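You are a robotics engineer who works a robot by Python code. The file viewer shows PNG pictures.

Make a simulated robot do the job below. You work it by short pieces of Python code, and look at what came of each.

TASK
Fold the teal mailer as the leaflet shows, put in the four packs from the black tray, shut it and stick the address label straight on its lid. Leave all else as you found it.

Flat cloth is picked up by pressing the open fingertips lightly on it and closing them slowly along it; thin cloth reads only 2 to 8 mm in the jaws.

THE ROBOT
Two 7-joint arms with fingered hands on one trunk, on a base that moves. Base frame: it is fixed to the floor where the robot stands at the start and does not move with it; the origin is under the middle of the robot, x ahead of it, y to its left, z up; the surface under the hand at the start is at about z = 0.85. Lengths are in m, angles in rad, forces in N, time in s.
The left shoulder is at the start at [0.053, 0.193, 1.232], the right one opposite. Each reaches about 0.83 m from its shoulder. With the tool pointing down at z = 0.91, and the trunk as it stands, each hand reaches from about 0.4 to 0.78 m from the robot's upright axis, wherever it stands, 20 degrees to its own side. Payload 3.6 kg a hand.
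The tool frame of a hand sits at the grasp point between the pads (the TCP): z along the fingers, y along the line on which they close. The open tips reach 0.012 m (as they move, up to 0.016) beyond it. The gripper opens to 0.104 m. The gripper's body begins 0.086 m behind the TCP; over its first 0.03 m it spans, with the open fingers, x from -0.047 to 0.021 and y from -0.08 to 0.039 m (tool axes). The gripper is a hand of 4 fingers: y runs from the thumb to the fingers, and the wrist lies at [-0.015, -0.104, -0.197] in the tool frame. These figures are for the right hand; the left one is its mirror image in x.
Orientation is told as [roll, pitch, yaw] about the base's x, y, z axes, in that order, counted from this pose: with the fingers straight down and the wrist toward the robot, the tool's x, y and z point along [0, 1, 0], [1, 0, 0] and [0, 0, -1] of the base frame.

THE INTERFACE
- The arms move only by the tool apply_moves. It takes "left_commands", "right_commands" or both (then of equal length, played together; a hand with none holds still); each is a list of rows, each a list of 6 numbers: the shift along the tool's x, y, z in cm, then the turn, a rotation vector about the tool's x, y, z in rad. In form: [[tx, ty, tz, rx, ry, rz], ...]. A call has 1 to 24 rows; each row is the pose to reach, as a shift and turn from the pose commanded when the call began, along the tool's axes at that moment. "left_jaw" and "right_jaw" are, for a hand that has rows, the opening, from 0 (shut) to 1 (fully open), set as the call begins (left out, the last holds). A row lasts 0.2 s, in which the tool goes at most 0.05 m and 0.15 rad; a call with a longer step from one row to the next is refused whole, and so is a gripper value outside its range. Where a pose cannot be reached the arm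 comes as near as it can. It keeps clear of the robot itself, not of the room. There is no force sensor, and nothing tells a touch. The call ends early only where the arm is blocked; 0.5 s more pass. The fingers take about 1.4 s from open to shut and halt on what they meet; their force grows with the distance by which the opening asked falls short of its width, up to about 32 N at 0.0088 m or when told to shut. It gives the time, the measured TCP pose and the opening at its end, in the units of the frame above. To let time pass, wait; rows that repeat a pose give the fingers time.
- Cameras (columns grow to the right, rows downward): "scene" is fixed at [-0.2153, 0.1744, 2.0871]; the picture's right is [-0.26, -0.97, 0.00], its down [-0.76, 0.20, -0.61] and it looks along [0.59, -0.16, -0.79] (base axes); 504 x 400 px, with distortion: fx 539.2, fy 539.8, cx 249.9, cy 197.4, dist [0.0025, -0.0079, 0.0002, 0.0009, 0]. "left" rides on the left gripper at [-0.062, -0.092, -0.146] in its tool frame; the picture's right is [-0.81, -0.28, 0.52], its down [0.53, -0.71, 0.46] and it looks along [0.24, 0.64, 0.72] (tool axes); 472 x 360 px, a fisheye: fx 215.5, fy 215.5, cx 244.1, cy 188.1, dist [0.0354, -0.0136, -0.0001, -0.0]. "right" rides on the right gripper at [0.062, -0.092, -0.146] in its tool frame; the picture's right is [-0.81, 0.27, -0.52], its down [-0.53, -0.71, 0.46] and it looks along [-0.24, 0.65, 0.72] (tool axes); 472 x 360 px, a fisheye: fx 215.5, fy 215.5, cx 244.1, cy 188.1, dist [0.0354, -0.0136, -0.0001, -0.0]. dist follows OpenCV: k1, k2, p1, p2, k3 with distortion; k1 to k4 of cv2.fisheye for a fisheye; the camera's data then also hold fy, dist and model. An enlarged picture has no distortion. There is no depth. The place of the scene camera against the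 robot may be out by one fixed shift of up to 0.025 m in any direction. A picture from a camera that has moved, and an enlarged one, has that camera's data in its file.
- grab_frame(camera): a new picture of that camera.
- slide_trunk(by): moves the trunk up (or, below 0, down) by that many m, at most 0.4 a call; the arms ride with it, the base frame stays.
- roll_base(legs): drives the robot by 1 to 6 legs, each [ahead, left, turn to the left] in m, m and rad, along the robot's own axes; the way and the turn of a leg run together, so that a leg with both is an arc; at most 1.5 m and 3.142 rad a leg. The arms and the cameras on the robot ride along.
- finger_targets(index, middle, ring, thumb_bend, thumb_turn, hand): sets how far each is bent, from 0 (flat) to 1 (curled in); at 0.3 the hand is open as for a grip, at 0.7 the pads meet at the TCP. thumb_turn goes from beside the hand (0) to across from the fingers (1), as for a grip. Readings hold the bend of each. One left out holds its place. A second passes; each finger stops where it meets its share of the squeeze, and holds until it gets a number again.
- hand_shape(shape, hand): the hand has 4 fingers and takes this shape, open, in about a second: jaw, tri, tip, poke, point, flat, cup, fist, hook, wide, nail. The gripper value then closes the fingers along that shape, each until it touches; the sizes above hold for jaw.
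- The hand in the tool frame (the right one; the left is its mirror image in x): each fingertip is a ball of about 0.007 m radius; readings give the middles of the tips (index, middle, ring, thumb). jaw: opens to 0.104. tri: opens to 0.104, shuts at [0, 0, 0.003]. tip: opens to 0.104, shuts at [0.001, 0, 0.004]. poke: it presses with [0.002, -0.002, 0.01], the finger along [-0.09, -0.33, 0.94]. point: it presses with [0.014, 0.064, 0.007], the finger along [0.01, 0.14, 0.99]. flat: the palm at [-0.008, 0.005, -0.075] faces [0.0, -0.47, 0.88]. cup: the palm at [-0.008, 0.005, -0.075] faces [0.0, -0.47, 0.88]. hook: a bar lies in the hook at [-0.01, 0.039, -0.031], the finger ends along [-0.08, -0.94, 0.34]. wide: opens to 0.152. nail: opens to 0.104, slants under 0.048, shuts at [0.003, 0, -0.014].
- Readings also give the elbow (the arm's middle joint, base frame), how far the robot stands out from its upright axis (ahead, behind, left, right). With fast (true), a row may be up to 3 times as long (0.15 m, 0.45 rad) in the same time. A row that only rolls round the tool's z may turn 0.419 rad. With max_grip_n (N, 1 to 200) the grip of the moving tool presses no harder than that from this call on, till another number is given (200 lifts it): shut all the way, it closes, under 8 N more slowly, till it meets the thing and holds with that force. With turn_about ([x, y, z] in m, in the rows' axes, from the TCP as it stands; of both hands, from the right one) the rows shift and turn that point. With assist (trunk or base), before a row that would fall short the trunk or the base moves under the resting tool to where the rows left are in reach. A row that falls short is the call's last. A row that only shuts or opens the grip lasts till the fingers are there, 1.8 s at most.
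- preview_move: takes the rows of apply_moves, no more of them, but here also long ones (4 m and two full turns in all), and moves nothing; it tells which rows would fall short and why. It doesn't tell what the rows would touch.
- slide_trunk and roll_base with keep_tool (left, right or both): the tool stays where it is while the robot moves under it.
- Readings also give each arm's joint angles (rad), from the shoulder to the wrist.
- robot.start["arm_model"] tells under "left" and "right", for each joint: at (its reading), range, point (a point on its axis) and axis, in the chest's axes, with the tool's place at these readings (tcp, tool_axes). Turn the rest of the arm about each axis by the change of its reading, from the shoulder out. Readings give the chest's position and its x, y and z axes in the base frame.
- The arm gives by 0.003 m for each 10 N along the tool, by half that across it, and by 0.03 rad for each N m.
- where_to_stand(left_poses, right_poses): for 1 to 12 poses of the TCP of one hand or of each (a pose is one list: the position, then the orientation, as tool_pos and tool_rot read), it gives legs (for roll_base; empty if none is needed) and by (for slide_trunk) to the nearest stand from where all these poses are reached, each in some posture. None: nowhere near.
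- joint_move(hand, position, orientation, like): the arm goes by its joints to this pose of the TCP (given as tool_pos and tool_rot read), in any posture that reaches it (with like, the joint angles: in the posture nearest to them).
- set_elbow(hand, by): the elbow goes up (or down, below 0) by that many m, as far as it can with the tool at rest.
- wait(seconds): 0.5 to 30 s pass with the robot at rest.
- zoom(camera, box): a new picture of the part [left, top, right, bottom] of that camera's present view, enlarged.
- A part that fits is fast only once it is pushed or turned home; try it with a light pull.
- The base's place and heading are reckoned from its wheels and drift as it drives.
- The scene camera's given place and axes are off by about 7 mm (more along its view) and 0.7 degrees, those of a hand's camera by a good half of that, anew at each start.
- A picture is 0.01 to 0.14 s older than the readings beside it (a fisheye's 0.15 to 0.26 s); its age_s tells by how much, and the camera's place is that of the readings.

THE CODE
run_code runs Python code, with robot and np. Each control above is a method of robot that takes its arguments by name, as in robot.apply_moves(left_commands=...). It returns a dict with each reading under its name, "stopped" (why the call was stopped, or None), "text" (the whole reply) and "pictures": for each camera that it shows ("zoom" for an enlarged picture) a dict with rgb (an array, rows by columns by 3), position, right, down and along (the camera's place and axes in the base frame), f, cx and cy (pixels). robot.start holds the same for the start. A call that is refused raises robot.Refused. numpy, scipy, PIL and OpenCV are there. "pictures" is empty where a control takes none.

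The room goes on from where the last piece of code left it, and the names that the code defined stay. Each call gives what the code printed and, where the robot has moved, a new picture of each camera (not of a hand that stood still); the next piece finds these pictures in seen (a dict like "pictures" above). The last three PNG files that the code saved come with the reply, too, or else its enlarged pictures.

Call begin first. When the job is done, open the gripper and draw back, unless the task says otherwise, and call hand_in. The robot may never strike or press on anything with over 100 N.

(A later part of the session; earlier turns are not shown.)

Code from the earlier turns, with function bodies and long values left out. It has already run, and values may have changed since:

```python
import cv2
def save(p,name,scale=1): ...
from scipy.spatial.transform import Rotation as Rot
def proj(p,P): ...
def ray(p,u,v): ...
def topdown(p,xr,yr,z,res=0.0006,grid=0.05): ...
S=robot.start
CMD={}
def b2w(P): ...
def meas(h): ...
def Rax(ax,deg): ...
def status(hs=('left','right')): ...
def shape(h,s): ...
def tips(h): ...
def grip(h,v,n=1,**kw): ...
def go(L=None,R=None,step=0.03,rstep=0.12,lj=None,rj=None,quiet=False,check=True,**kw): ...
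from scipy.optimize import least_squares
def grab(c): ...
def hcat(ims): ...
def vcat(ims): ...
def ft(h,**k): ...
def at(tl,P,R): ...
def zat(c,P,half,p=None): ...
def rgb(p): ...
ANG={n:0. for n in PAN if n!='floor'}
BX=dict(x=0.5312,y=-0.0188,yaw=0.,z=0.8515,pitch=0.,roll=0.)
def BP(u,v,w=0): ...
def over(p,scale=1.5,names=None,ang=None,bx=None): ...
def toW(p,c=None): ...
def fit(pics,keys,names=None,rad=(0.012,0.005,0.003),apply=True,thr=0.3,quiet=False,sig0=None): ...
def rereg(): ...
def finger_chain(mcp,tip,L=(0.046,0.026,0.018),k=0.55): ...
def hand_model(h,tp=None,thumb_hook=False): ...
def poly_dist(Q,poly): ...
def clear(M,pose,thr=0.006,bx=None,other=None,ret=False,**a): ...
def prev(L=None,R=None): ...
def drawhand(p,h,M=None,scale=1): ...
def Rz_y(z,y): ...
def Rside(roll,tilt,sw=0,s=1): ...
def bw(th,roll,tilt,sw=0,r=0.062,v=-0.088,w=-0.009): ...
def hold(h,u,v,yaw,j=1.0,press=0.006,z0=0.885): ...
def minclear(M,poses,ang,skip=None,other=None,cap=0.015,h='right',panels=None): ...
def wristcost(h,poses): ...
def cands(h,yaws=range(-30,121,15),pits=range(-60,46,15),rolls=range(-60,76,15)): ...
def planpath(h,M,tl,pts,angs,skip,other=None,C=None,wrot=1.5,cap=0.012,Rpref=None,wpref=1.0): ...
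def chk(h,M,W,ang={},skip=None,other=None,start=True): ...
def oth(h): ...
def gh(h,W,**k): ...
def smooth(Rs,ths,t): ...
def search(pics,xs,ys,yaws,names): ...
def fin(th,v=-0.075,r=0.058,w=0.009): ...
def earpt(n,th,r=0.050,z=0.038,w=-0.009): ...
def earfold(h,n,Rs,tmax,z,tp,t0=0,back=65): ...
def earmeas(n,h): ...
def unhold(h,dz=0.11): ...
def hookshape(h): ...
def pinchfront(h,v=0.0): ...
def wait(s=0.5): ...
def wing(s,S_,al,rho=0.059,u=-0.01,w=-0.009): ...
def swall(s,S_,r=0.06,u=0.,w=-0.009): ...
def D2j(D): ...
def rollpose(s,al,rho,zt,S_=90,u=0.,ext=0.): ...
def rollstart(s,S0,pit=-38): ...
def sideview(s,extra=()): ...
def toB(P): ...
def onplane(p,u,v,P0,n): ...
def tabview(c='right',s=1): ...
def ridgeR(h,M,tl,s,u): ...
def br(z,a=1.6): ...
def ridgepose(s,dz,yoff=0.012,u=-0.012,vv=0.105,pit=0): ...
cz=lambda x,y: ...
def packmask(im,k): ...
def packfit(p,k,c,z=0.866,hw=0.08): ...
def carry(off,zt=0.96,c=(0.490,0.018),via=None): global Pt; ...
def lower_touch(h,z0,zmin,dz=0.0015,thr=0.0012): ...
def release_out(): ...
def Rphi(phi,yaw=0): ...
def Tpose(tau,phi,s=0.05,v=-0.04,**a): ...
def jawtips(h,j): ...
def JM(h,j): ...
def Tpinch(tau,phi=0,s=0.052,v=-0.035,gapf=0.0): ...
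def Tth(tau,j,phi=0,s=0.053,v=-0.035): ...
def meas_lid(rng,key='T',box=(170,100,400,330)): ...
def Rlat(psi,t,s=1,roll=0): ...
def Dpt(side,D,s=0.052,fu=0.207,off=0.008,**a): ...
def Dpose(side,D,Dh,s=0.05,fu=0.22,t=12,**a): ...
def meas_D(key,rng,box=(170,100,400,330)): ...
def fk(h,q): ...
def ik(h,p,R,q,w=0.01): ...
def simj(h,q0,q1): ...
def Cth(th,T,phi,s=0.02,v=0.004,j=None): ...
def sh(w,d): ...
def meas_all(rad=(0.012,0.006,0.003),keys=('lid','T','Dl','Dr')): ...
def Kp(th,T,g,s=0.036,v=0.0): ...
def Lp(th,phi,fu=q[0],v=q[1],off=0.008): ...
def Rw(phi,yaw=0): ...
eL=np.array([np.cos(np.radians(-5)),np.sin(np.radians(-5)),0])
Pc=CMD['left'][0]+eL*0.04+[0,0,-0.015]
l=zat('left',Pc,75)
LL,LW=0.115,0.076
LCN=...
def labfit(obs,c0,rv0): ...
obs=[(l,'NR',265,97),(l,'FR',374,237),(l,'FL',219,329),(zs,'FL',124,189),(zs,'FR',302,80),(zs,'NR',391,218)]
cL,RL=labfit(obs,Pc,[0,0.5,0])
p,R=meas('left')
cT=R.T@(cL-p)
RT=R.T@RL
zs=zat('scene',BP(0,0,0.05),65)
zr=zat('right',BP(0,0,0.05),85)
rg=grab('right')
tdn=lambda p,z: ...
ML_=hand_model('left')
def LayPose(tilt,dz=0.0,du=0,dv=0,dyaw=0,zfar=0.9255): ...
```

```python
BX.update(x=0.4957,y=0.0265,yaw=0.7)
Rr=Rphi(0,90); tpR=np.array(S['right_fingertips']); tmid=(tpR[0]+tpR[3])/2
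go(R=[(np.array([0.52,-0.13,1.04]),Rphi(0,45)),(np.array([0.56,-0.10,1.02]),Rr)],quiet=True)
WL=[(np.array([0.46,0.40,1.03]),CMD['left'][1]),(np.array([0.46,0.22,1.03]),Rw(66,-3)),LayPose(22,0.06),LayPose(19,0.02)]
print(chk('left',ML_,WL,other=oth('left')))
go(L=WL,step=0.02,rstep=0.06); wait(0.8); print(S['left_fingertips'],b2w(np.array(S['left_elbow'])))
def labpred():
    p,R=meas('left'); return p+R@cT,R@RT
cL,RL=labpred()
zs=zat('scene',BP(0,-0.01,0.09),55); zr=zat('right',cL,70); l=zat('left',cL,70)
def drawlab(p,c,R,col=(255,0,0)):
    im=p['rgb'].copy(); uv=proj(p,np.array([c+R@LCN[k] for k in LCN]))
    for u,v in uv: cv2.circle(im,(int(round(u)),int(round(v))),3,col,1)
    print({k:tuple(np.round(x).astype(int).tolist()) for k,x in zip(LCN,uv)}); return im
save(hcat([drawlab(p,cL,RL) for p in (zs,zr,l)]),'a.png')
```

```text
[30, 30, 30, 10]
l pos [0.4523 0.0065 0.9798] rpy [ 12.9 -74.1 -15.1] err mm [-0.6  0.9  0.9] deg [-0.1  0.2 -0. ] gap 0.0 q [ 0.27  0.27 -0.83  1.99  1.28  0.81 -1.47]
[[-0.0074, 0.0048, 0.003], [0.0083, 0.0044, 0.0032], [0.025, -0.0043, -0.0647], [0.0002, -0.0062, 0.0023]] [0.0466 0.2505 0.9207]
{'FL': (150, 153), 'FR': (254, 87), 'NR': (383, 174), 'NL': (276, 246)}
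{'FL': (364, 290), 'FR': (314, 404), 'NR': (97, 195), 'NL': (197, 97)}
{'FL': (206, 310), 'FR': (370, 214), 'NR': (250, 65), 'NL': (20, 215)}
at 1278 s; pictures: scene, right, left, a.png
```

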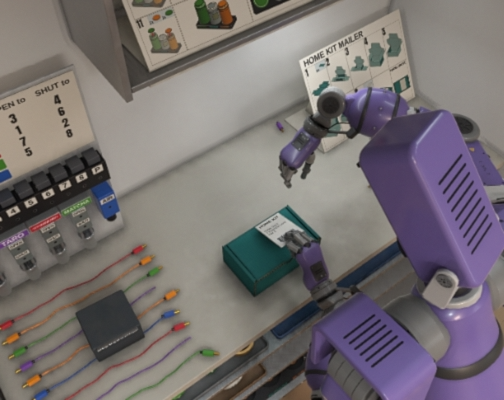

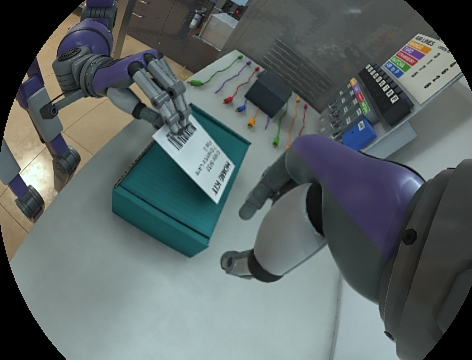

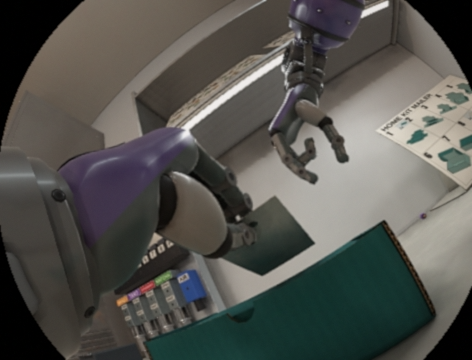

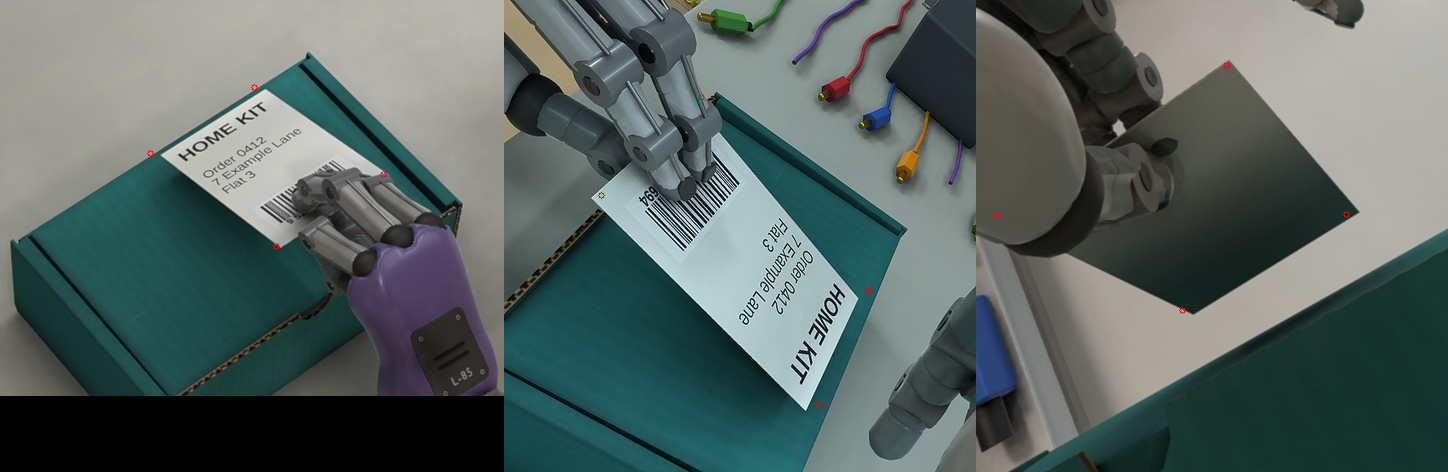

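```python
def sub(p,u,v,w=4):
    g=cv2.cvtColor(p['rgb'],cv2.COLOR_RGB2GRAY); c=cv2.cornerSubPix(g,np.float32([[[u,v]]]),(w,w),(-1,-1),(3,30,0.01))[0,0]
    return (float(c[0]),float(c[1])) if np.hypot(c[0]-u,c[1]-v)<3 else (u,v)
raw=[(zs,'FL',160,154),(zs,'FR',265,89),(zs,'NL',280,247),(zr,'FL',353,299),(zr,'FR',302,410),(zr,'NR',87,198),(l,'FL',219,315),(l,'FR',383,212),(l,'NR',254,60)]
obs=[(p,n,*sub(p,u,v)) for p,n,u,v in raw]; print([(o[1],round(o[2],1),round(o[3],1)) for o in obs])
rv=Rot.from_matrix(RL).as_rotvec()
c1,R1=labfit(obs,cL,rv); c2,R2=labfit(obs[:6],cL,rv); labfit(obs[:3]+obs[6:],cL,rv)
for k in LCN: print(k,toB(c2+R2@LCN[k]).round(4))
```

```text
[('FL', 159.2, 152.6), ('FR', 263.9, 88.0), ('NL', 280.3, 247.4), ('FL', 354.2, 298.1), ('FR', 301.3, 410.4), ('NR', 86.6, 197.5), ('FL', 216.9, 314.2), ('FR', 383.1, 211.6), ('NR', 252.6, 59.6)]
centre [0.4964 0.0043 0.9629] ypr [-0.7 20.  -1.2] res [1.  0.5 0.2 0.3 0.4 0.8 1.  0.3 0.6]
centre [0.4965 0.0039 0.9628] ypr [-0.7 19.7 -1.1] res [0.5 0.1 0.1 0.5 0.5 0.7]
centre [0.4963 0.0045 0.9631] ypr [-0.7 20.  -1.2] res [1.  0.4 0.3 1.  0.4 0.3]
FL [0.0553 0.0141 0.0912]
FR [ 0.0539 -0.0619  0.0926]
NR [-0.0543 -0.0592  0.1314]
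NL [-0.0529  0.0168  0.1301]
at 1278 s; pictures: none, as the robot has not moved
```

```python
p,R=meas('left'); cT=R.T@(c1-p); RT=R.T@R1
w=LayPose(19,0.012); go(L=[w],step=0.004,rstep=0.02)
e=w[0]-meas('left')[0]
w=LayPose(19,0.003); go(L=[sh(w,e*0.7)],step=0.003,rstep=0.02)
Rr=Rphi(0,90); 
def RP(u,z,v=-0.020): 
    P=BP(u,v); P[2]=z; return at(tmid,P,Rr)
WR=[RP(0.065,0.985,-0.06),RP(0.056,0.96)]
print(chk('right',hand_model('right'),WR+[RP(0.0505,0.935)],other=oth('right')))
go(R=WR,step=0.015); wait(0.7); print(tips('right')[[0,3]])
cL,RL=labpred()
zs=zat('scene',BP(0,-0.01,0.09),55); zr=zat('right',cL,90); l=zat('left',cL,70)
save(hcat([drawlab(p,cL,RL) for p in (zs,zr,l)]),'a.png')
```

```text
l pos [0.4553 0.0089 0.9731] rpy [ 17.6 -74.5 -18.8] err mm [0.4 0.9 0.8] deg [-0.1  0.1 -0.3] gap 0.0 q [ 0.28  0.27 -0.83  1.95  1.25  0.83 -1.44]
l pos [0.4548 0.0062 0.9626] rpy [ 17.7 -74.5 -18.7] err mm [ 0.2 -1.1 -0.2] deg [-0.1  0.1 -0.1] gap 0.0 q [ 0.29  0.28 -0.84  1.92  1.22  0.85 -1.4 ]
[30, 28, 3]
r pos [0.552  0.0096 0.9625] rpy [-0.1  0.1 90.6] err mm [-0.1  2.1 -1. ] deg [-0.1 -0.1 -0.1] gap 0.0312 q [ 1.78  0.39 -1.49  1.24  1.89 -1.08 -0.88]
[[ 0.552   0.0335  0.959 ]
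 [ 0.5522 -0.0153  0.9598]]
{'FL': (154, 167), 'FR': (257, 102), 'NR': (384, 190), 'NL': (277, 260)}
{'FL': (399, 230), 'FR': (341, 385), 'NR': (50, 201), 'NL': (212, 50)}
{'FL': (205, 310), 'FR': (369, 209), 'NR': (244, 58), 'NL': (15, 216)}
at 1283 s; pictures: scene, right, left, a.png
```

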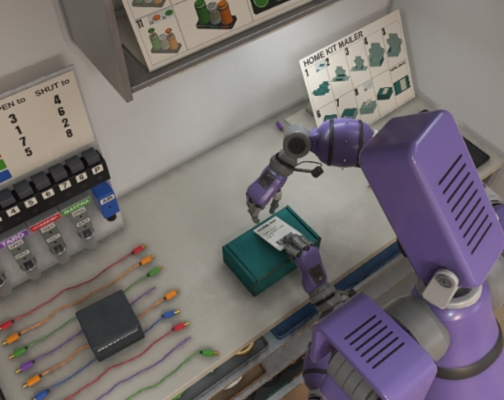

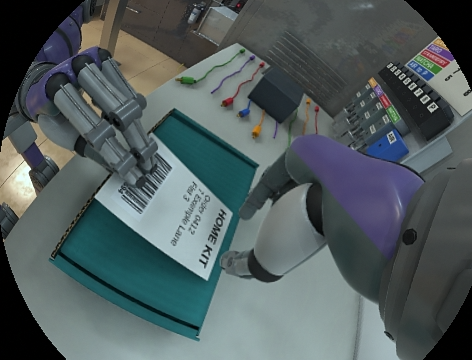

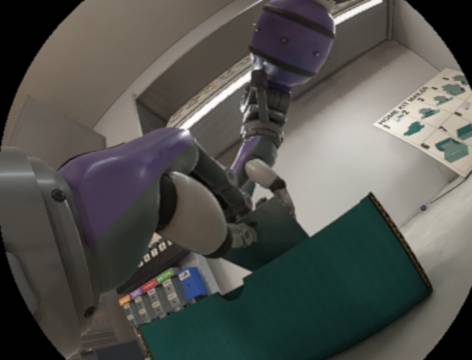

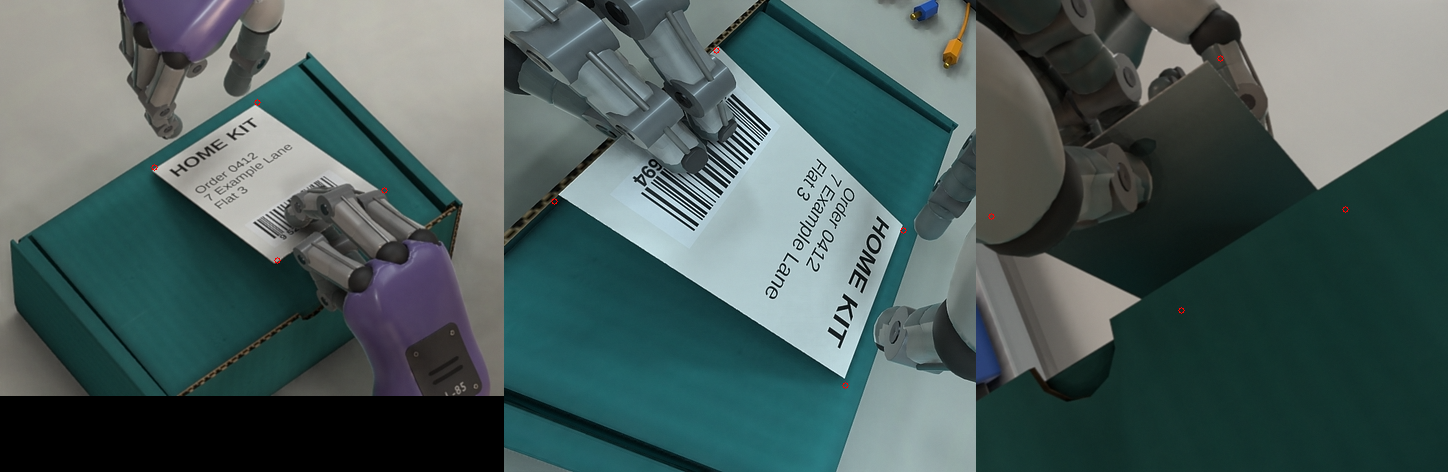

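```python
raw=[(zs,'FL',152,168),(zs,'FR',255,103),(zs,'NL',275,262),(zr,'FL',398,228),(zr,'FR',340,378),(zr,'NR',54,194)]
obs=[(p,n,*sub(p,u,v)) for p,n,u,v in raw]
c2,R2=labfit(obs,cL,Rot.from_matrix(RL).as_rotvec())
for k in LCN: print(k,toB(c2+R2@LCN[k]).round(4))
rg=grab('right'); zr2=zat('right',BP(0.04,-0.01,0.075),110)
tdn=lambda p,z: topdown(p,(0.50,0.58),(-0.11,0.16),z,0.0002,0.02)
save(vcat([tdn(zs,0.925),tdn(zr2,0.925)]),'a.png')
```

```text
centre [0.4986 0.0065 0.946 ] ypr [ 0.1 19.5 -0.6] res [0.4 0.6 0.1 0.5 0.7 0.4]
FL [0.0571 0.0174 0.0749]
FR [ 0.0566 -0.0586  0.0756]
NR [-0.0518 -0.0575  0.1141]
NL [-0.0513  0.0185  0.1134]
at 1283 s; pictures: a.png
```

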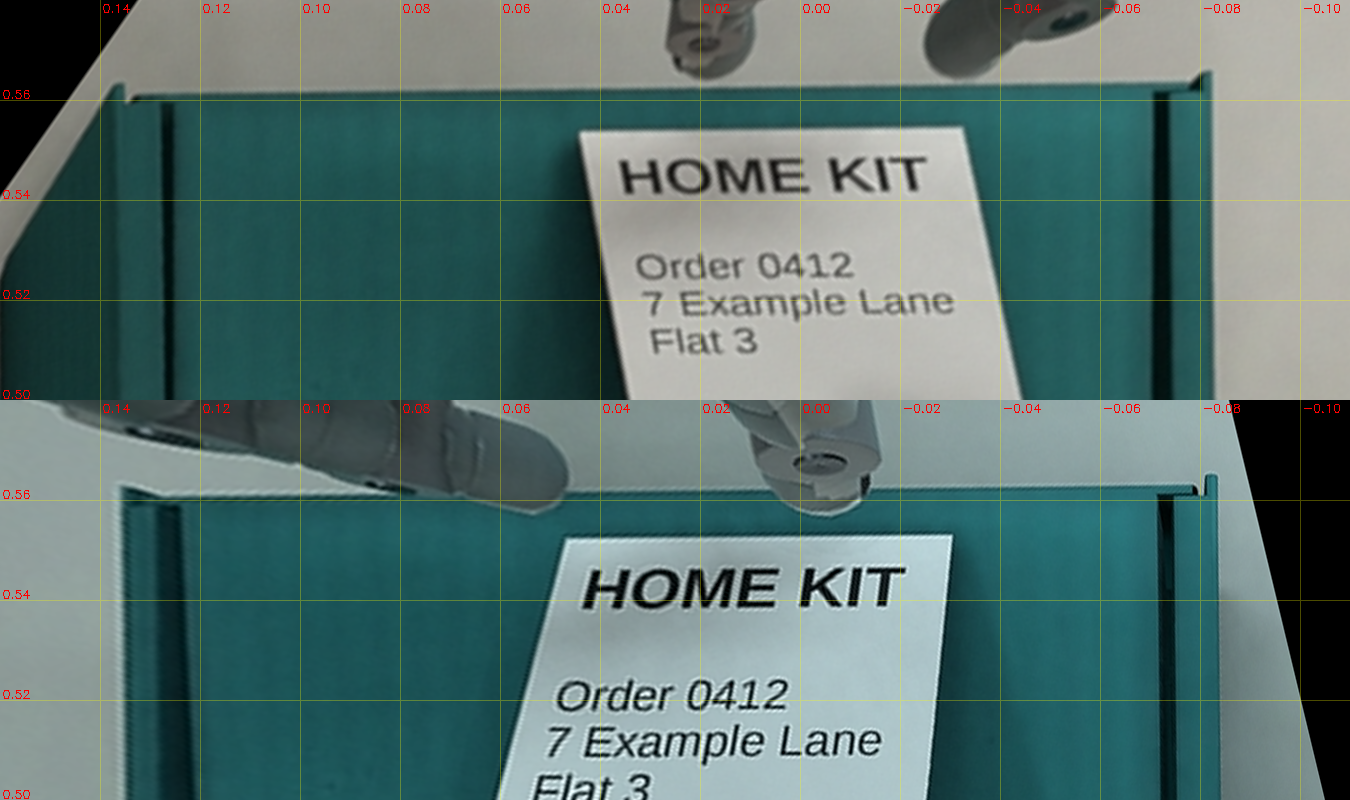

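```python
go(L=[(CMD['left'][0]+[0,0,-0.0025],None)],step=0.002)
w=RP(0.0515,0.945,-0.0215); go(R=[w],step=0.006,quiet=True); print(tips('right')[[0,3]])
out=[]
for z in (0.939,0.937,0.9355,0.934,0.9325,0.931):
    go(R=[RP(0.0515,z,-0.0215)],step=0.003,quiet=True); e=meas('right')[0][2]-CMD['right'][0][2]; out.append((z,round(e*1000,1)))
    if e>0.0015: break
print(out, tips('right')[[0,3]]); wait(0.5)
cL,RL=labpred()
zs=zat('scene',BP(0,-0.01,0.09),55); zr=zat('right',cL,100); l=zat('left',cL,70)
save(hcat([drawlab(p,cL,RL) for p in (zs,zr,l)]),'a.png')
```

```text
l pos [0.4537 0.0075 0.9596] rpy [ 17.7 -74.4 -18.8] err mm [-0.9  0.2 -0.7] deg [-0.1  0.2 -0.2] gap 0.0 q [ 0.3   0.28 -0.85  1.91  1.23  0.87 -1.4 ]
[[ 0.5484  0.0308  0.9444]
 [ 0.5486 -0.018   0.9452]]
[(0.939, np.float64(0.8)), (0.937, np.float64(1.5)), (0.9355, np.float64(1.7))] [[ 0.5485  0.0313  0.9368]
 [ 0.5487 -0.0175  0.9376]]
{'FL': (154, 173), 'FR': (256, 108), 'NR': (383, 195), 'NL': (277, 266)}
{'FL': (386, 244), 'FR': (335, 392), 'NR': (53, 199), 'NL': (209, 61)}
{'FL': (207, 309), 'FR': (373, 208), 'NR': (247, 58), 'NL': (15, 217)}
at 1287 s; pictures: scene, right, a.png
```

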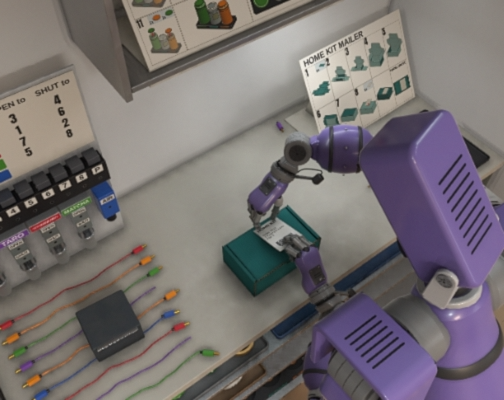

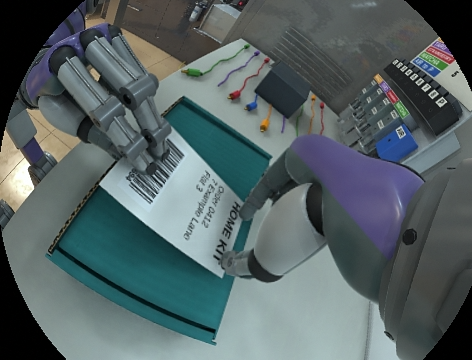

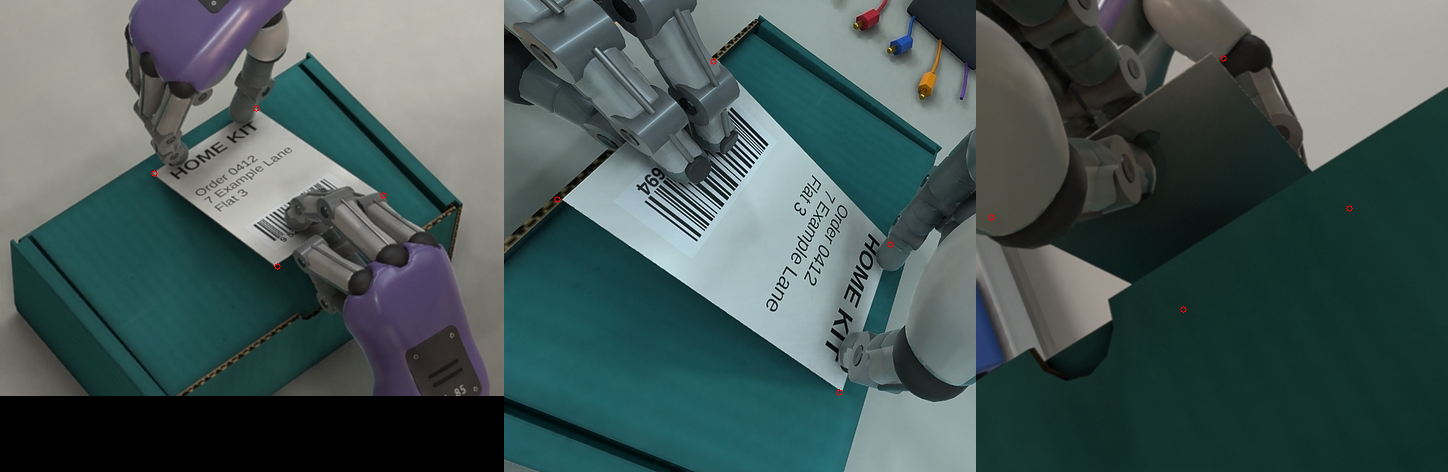

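```python
out=[]
for z in (0.9335,0.932,0.9305,0.929):
    go(R=[RP(0.0512,z,-0.0215)],step=0.003,quiet=True); e=meas('right')[0][2]-CMD['right'][0][2]; out.append((z,round(e*1000,1)))
    if e>0.0027: break
print(out, tips('right')[[0,3]]); print(S['left_bend'])
zr0=zat('right',cL,100)
ft('left',index=0.5,middle=0.5); wait(0.5); print(S['left_fingertips'],S['left_bend'])
zs=zat('scene',BP(0,-0.01,0.09),55); zr=zat('right',cL,100); l=zat('left',cL,70)
save(hcat([rgb(zr0)]+[drawlab(p,cL,RL) for p in (zs,zr)]),'a.png'); save(rgb(l),'b.png')
```

```text
[(0.9335, np.float64(3.6))] [[ 0.5482  0.0311  0.9367]
 [ 0.5491 -0.0174  0.9376]]
[0.71, 0.71, 1.0, 0.71, 1.0]
[[-0.0098, 0.0228, 0.0035], [0.0061, 0.0237, 0.0043], [0.025, -0.0043, -0.0647], [-0.0002, -0.0062, 0.0029]] [0.58, 0.56, 1.0, 0.72, 1.0]
{'FL': (154, 173), 'FR': (256, 108), 'NR': (383, 195), 'NL': (277, 266)}
{'FL': (386, 243), 'FR': (336, 392), 'NR': (51, 198), 'NL': (209, 58)}
at 1289 s; pictures: scene, right, left, a.png, b.png
```

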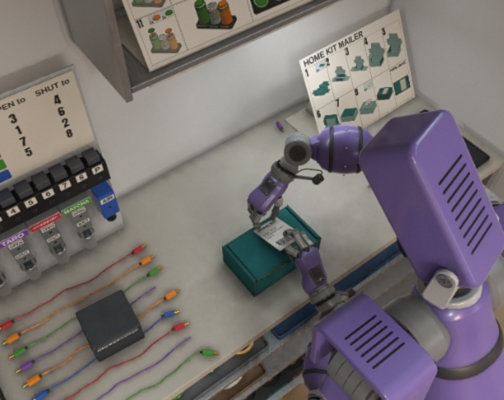

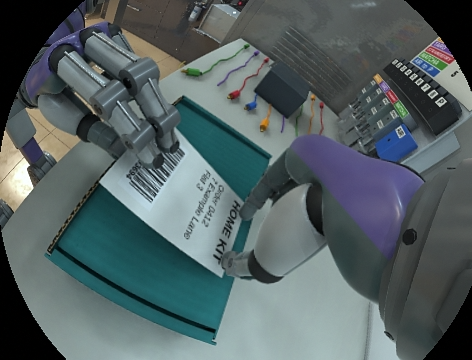

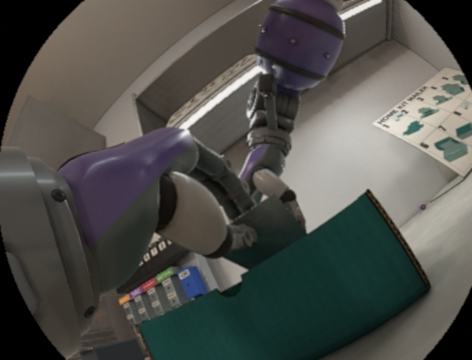

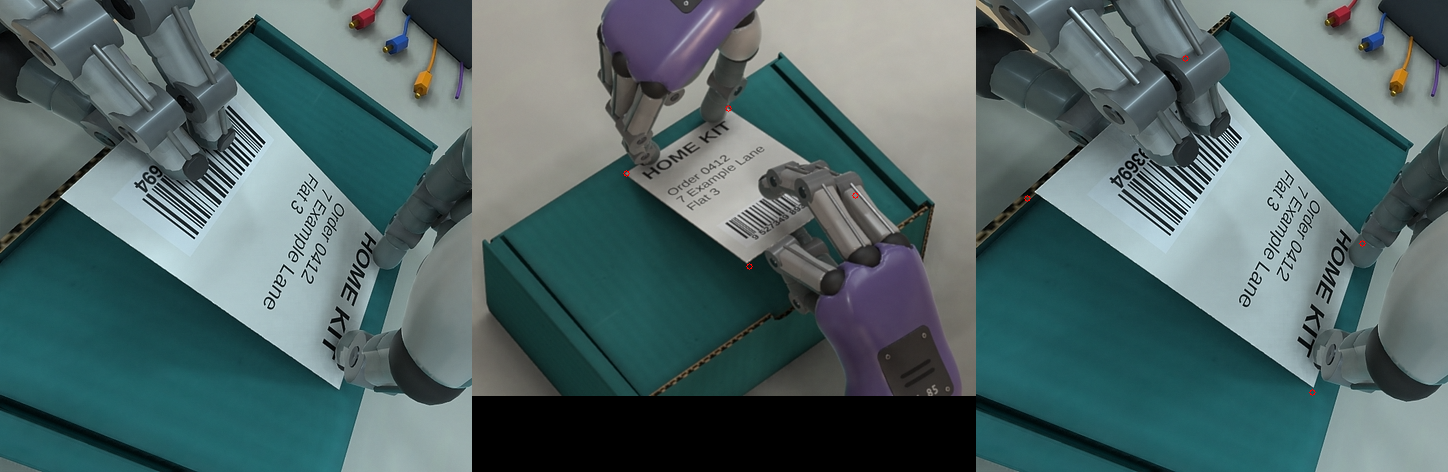

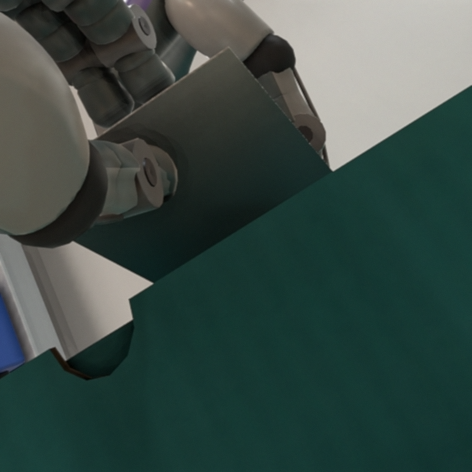

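```python
p,R=CMD['left']
go(L=[(p+[-0.008,0,-0.002],R),(p+[-0.018,0,-0.003],R),(p+[-0.035,0,0.0],R)],step=0.002); wait(0.8); status(['right'])
zs=zat('scene',BP(0,-0.01,0.075),55); zr=zat('right',BP(0,-0.01,0.075),110)
tdn=lambda p,z: topdown(p,(0.41,0.58),(-0.10,0.15),z,0.0004,0.02)
save(hcat([rgb(zs),rgb(zr)]),'a.png'); save(hcat([tdn(zs,0.924),tdn(zr,0.924)]),'b.png')
```

```text
l pos [0.4193 0.0076 0.9596] rpy [ 17.6 -74.5 -18.8] err mm [-0.3  0.2 -0.7] deg [-0.1  0.1 -0.3] gap 0.0244 q [ 0.22  0.31 -0.88  1.97  1.18  0.91 -1.41]
r pos [0.5472 0.0063 0.9389] rpy [-0.1  0.  90.7] err mm [-0.1  0.4  1.9] deg [ 0.  -0.1 -0. ] gap 0.0344 q [ 1.73  0.4  -1.49  1.25  1.86 -1.04 -0.9 ]
at 1294 s; pictures: scene, left, a.png, b.png
```

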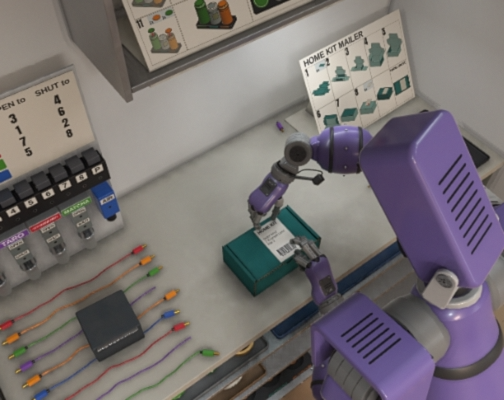

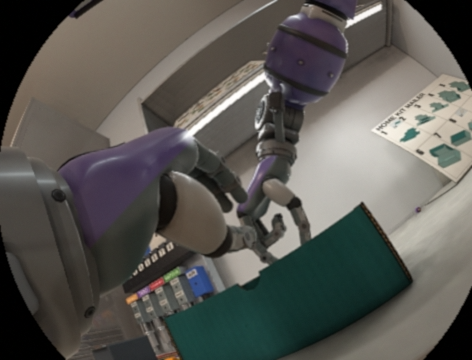

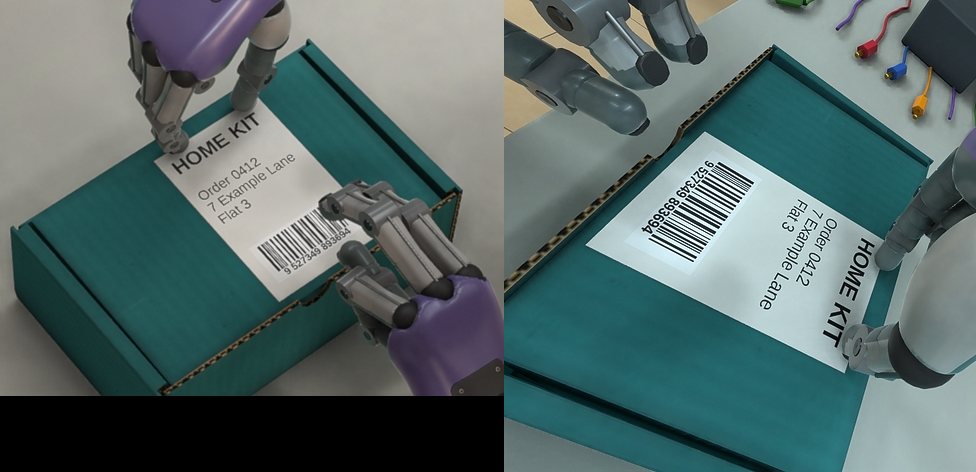

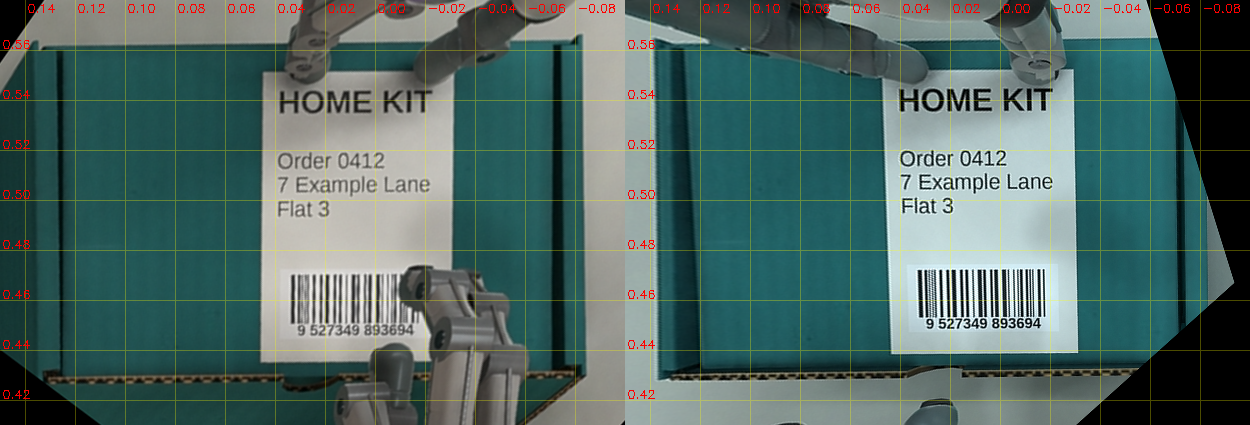

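```python
p,R=CMD['left']
go(L=[(p+[-0.005,0.01,0.04],R),(np.array([0.44,0.16,1.03]),Rw(55,-5)),(np.array([0.46,0.27,1.04]),Rw(45,-5))],step=0.025)
def dab(u,v=-0.0205,press=0.0045,hold_=1.0):
    zc=0.9343-(0.055-u)*0.028
    go(R=[RP(u,zc+0.008,v)],step=0.015,quiet=True); go(R=[RP(u,zc-press,v)],step=0.004,quiet=True); wait(hold_)
    e=meas('right')[0][2]-CMD['right'][0][2]; z=tips('right')[[0,3],2]
    go(R=[RP(u,zc+0.008,v)],step=0.006,quiet=True); print(u,round(e*1000,1),z.round(4))
go(R=[RP(0.0512,0.9298,-0.0215)],step=0.003); wait(1.0); go(R=[RP(0.0512,0.943,-0.0215)],step=0.005,quiet=True)
for u in (0.035,0.015,-0.003,-0.022,-0.047): dab(u)
wait(0.5)
zs=zat('scene',BP(0,-0.01,0.075),55); save(hcat([rgb(zs),tdn(zs,0.924)]),'a.png')
```

```text
PREVIEW 0 13 [('left hand would fall short', 'row 8, 9, 10, 11, 12, 13 (row 8: joint 4 at its end (1 is at the shoulder); short by 0.022 m and 0.052 rad; another posture of the arm reaches the last pose; with assist the robot looks for a place from which the rows are in reach)')]
Traceback (most recent call last):
  File "code233", line 2, in <module>
    go(L=[(p+[-0.005,0.01,0.04],R),(np.array([0.44,0.16,1.03]),Rw(55,-5)),(np.array([0.46,0.27,1.04]),Rw(45,-5))],step=0.025)
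    ~~^^^^^^^^^^^^^^^^^^^^^^^^^^^^^^^^^^^^^^^^^^^^^^^^^^^^^^^^^^^^^^^^^^^^^^^^^^^^^^^^^^^^^^^^^^^^^^^^^^^^^^^^^^^^^^^^^^^^^^^
  File "code14", line 11, in go
    if bad: print('PREVIEW',i,n,bad); raise Stop('preview')
                                      ^^^^^^^^^^^^^^^^^^^^^
Stop: preview
at 1294 s; pictures: scene
```

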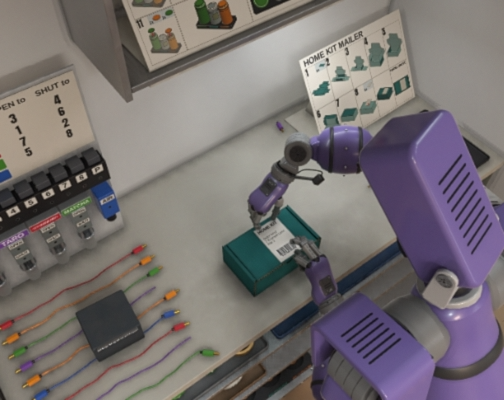

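```python
WL=[(p+[0.0,0.03,0.025],R),(np.array([0.455,0.13,0.995]),Rw(70,-3)),(np.array([0.49,0.26,1.02]),Rw(60,-5))]
print(chk('left',hand_model('left'),WL,other=oth('left')))
go(L=WL,step=0.025)
def dab(u,v=-0.0205,press=0.0045,hold_=1.0):
    zc=0.9343-(0.055-u)*0.028
    go(R=[RP(u,zc+0.008,v)],step=0.015,quiet=True); go(R=[RP(u,zc-press,v)],step=0.004,quiet=True); wait(hold_)
    e=meas('right')[0][2]-CMD['right'][0][2]; z=tips('right')[[0,3],2]
    go(R=[RP(u,zc+0.008,v)],step=0.006,quiet=True); print(u,round(e*1000,1),z.round(4))
go(R=[RP(0.0512,0.9298,-0.0215)],step=0.003); wait(1.0); go(R=[RP(0.0512,0.943,-0.0215)],step=0.005,quiet=True)
for u in (0.035,0.015,-0.003,-0.022,-0.047): dab(u)
wait(0.5)
zs=zat('scene',BP(0,-0.01,0.075),55); save(hcat([rgb(zs),tdn(zs,0.924)]),'a.png')
```

```text
[-2, 18, 30]
l pos [0.4905 0.2605 1.0195] rpy [  0.1 -60.   -5.5] err mm [ 0.5  0.5 -0.5] deg [ 0.1  0.  -0.4] gap 0.0244 q [ 0.02  1.06 -0.18  2.27  2.08  0.64 -1.25]
r pos [0.5474 0.0063 0.9381] rpy [-0.1 -0.1 90.7] err mm [0.1 0.3 4.8] deg [ 0.1 -0.1 -0. ] gap 0.0356 q [ 1.73  0.4  -1.49  1.24  1.86 -1.04 -0.9 ]
0.035 4.6 [0.9334 0.9337]
0.015 5.4 [0.9334 0.9347]
-0.003 4.3 [0.9324 0.9333]
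-0.022 6.0 [0.9317 0.9339]
-0.047 3.3 [0.9297 0.9305]
at 1320 s; pictures: scene, right, left, a.png
```

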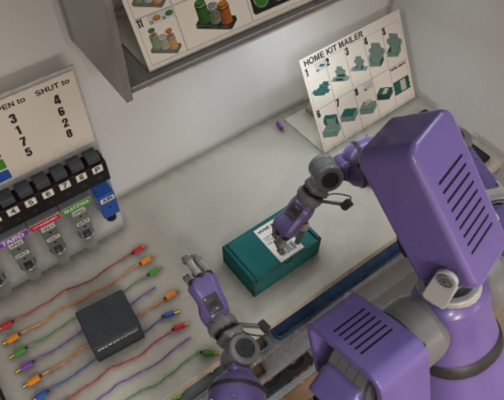

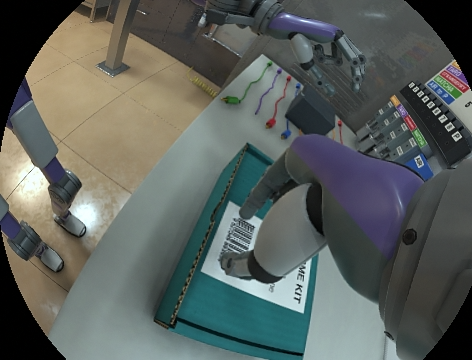

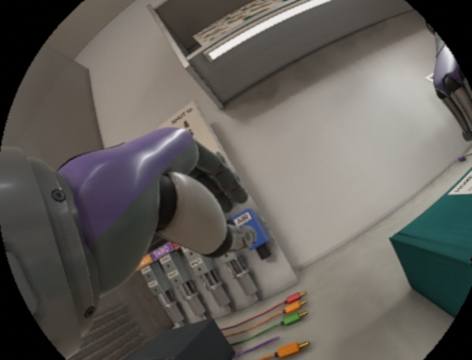

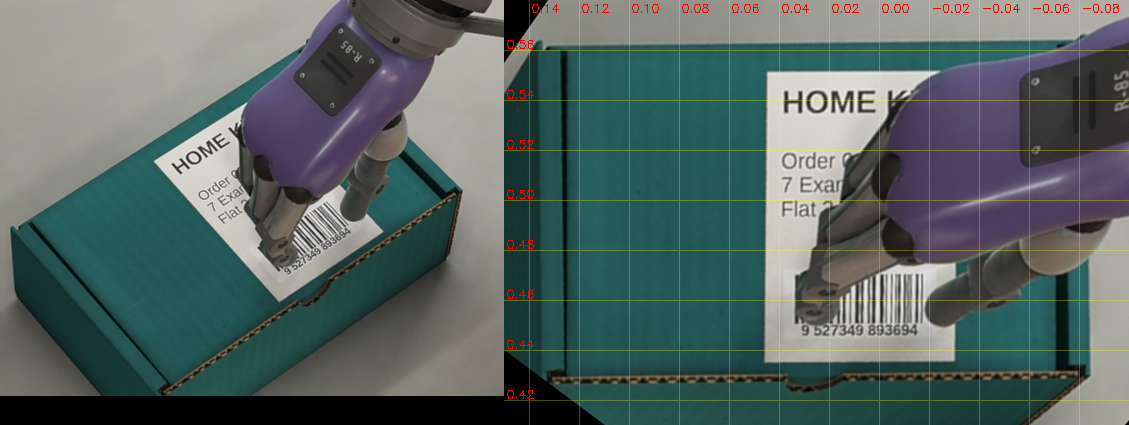

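```python
grip('right',0.06,3); wait(0.5); tpR=np.array(S['right_fingertips']); tmid=(tpR[0]+tpR[3])/2; print(tpR[[0,3]])
for u in (-0.045,-0.002,0.042): dab(u,press=0.005)
zc=0.9343-0.055*0.028
go(R=[RP(-0.002,zc+0.006)],step=0.012,quiet=True); go(R=[RP(-0.002,zc-0.0015)],step=0.003); print(tips('right')[[0,3]])
go(R=[RP(0.004,zc-0.0015)],step=0.0015); print(tips('right')[[0,3]])
go(R=[RP(0.004,zc+0.012)],step=0.005,quiet=True)
go(R=[RP(0.02,1.0,-0.08),RP(0.03,1.02,-0.17)],step=0.02); wait(0.7)
zs=zat('scene',BP(0,0,0.075),58); zr=zat('right',BP(0,0,0.075),75); save(hcat([tdn(zs,0.924),tdn(zr,0.924)]),'a.png'); save(hcat([rgb(zs),rgb(zr)]),'b.png')
```

```text
[[ 0.0008  0.0094  0.0043]
 [ 0.0002 -0.0113  0.0031]]
-0.045 4.9 [0.9308 0.9318]
-0.002 3.0 [0.9313 0.9317]
0.042 3.7 [0.9321 0.9336]
r pos [0.4951 0.0081 0.9349] rpy [-0.1 -0.  90.7] err mm [ 0.7  0.7 -0.1] deg [ 0.  -0.1  0. ] gap 0.0088 q [ 1.74  0.52 -1.55  1.54  1.78 -0.95 -0.7 ]
[[ 0.4938  0.018   0.9307]
 [ 0.495  -0.0027  0.9322]]
r pos [0.5013 0.0083 0.9361] rpy [-0.1 -0.  90.7] err mm [0.9 0.8 1.1] deg [ 0.  -0.1  0. ] gap 0.0064 q [ 1.74  0.5  -1.54  1.51  1.79 -0.96 -0.73]
[[ 0.5001  0.0169  0.9318]
 [ 0.5012 -0.0025  0.9334]]
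r pos [ 0.5289 -0.1413  1.0254] rpy [-0.1  0.  90.6] err mm [0.7 0.8 1.7] deg [ 0.  -0.1 -0.1] gap 0.0073 q [ 1.83  0.78 -1.4   1.45  2.   -1.27 -1.  ]
at 1342 s; pictures: scene, right, a.png, b.png
```

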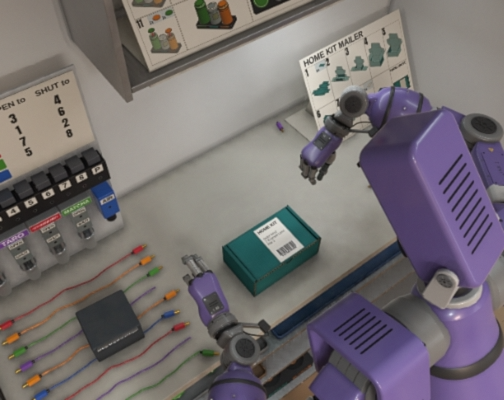

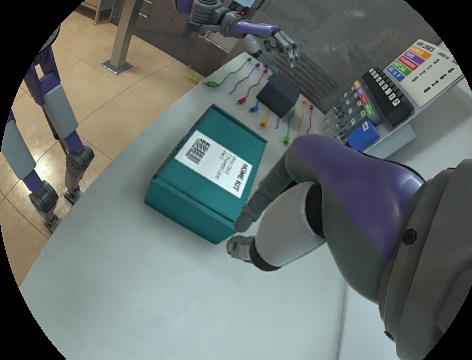

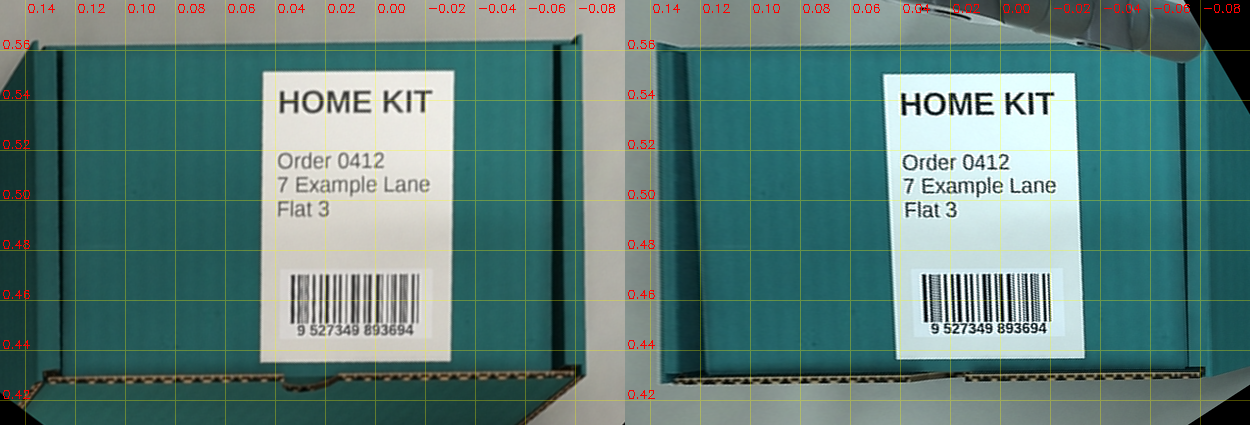

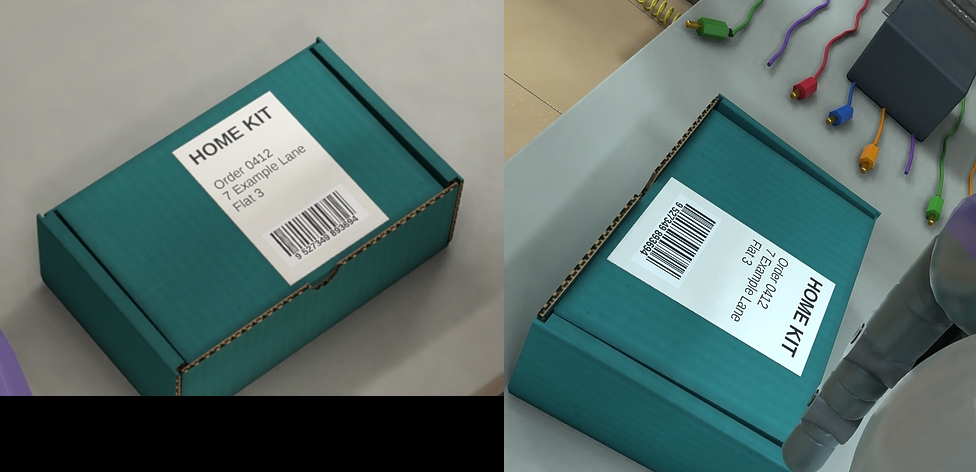

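```python
im0=tdn(zs,0.924)
go(R=[RP(0.0,0.99,-0.05),RP(-0.004,zc+0.008)],step=0.02,quiet=True); go(R=[RP(-0.004,zc-0.005)],step=0.003); print(tips('right')[[0,3]])
go(R=[RP(0.001,zc-0.005)],step=0.0015); print(tips('right')[[0,3]])
go(R=[RP(0.001,zc+0.012)],step=0.005,quiet=True)
go(R=[RP(0.02,1.0,-0.08),RP(0.03,1.02,-0.17)],step=0.02); wait(0.7)
zs=zat('scene',BP(0,0,0.075),58); save(hcat([im0,tdn(zs,0.924)]),'a.png')
```

```text
r pos [0.4939 0.0088 0.9364] rpy [-0.2 -0.2 90.6] err mm [1.5 1.4 4.9] deg [ 0.2 -0.2 -0.1] gap 0.0081 q [ 1.74  0.52 -1.56  1.55  1.78 -0.94 -0.7 ]
[[ 0.4925  0.0176  0.9332]
 [ 0.4937 -0.002   0.9337]]
r pos [0.4956 0.0099 0.9368] rpy [ 0.1 -0.2 90.7] err mm [-1.8  2.4  5.3] deg [0.2 0.1 0. ] gap 0.0065 q [ 1.74  0.51 -1.55  1.53  1.79 -0.95 -0.72]
[[ 0.4942  0.0186  0.9336]
 [ 0.4955 -0.0025  0.9338]]
r pos [ 0.528  -0.1425  1.0242] rpy [ 0.  -0.1 90.7] err mm [-0.3 -0.3  0.5] deg [ 0.1  0.  -0. ] gap 0.008 q [ 1.85  0.79 -1.41  1.45  2.02 -1.26 -1.  ]
at 1351 s; pictures: scene, a.png
```

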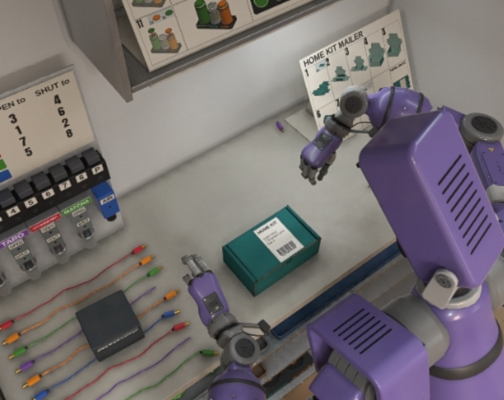

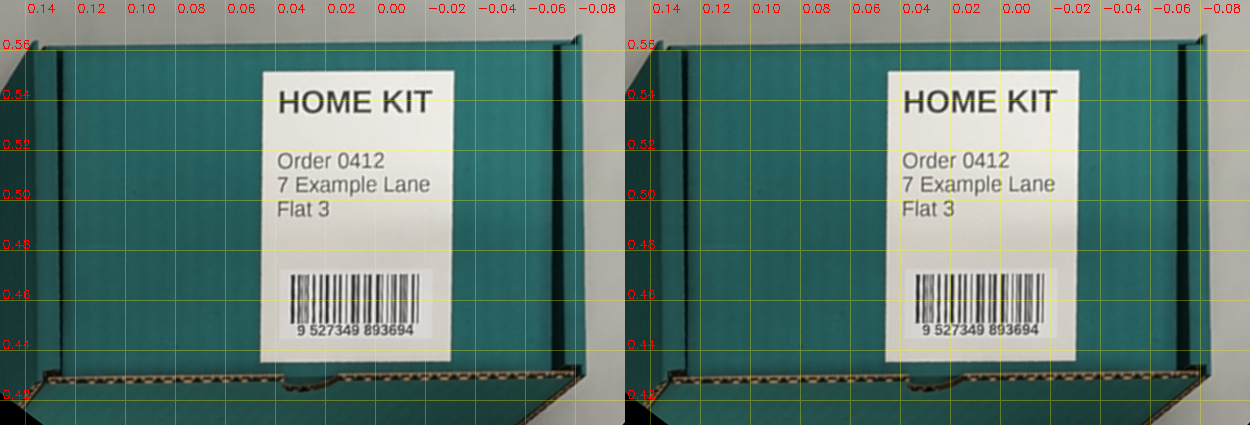

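```python
go(L=[(np.array([0.52,0.2,1.04]),Rw(50,-5))],quiet=True); wait(0.5)
st=robot.start['pictures']; s0=toW(st['scene'],'scene'); s1=grab('scene')
a=cv2.resize(s0['rgb'][220:400,0:260],None,fx=2.8,fy=2.8,interpolation=cv2.INTER_CUBIC); b=cv2.resize(s1['rgb'][220:400,0:260],None,fx=2.8,fy=2.8,interpolation=cv2.INTER_CUBIC)
save(hcat([a,b]),'a.png')
l0=toW(st['left'],'left'); zs=zat('scene',np.array([0.5,0.33,0.86]),75)
save(hcat([topdown(l0,(0.34,0.76),(0.22,0.48),0.858,0.0006,0.02),topdown(zs,(0.34,0.76),(0.22,0.48),0.858,0.0006,0.02),topdown(s0,(0.34,0.76),(0.22,0.48),0.858,0.0006,0.02)]),'b.png')
```

```text
at 1353 s; pictures: scene, left, a.png, b.png
```

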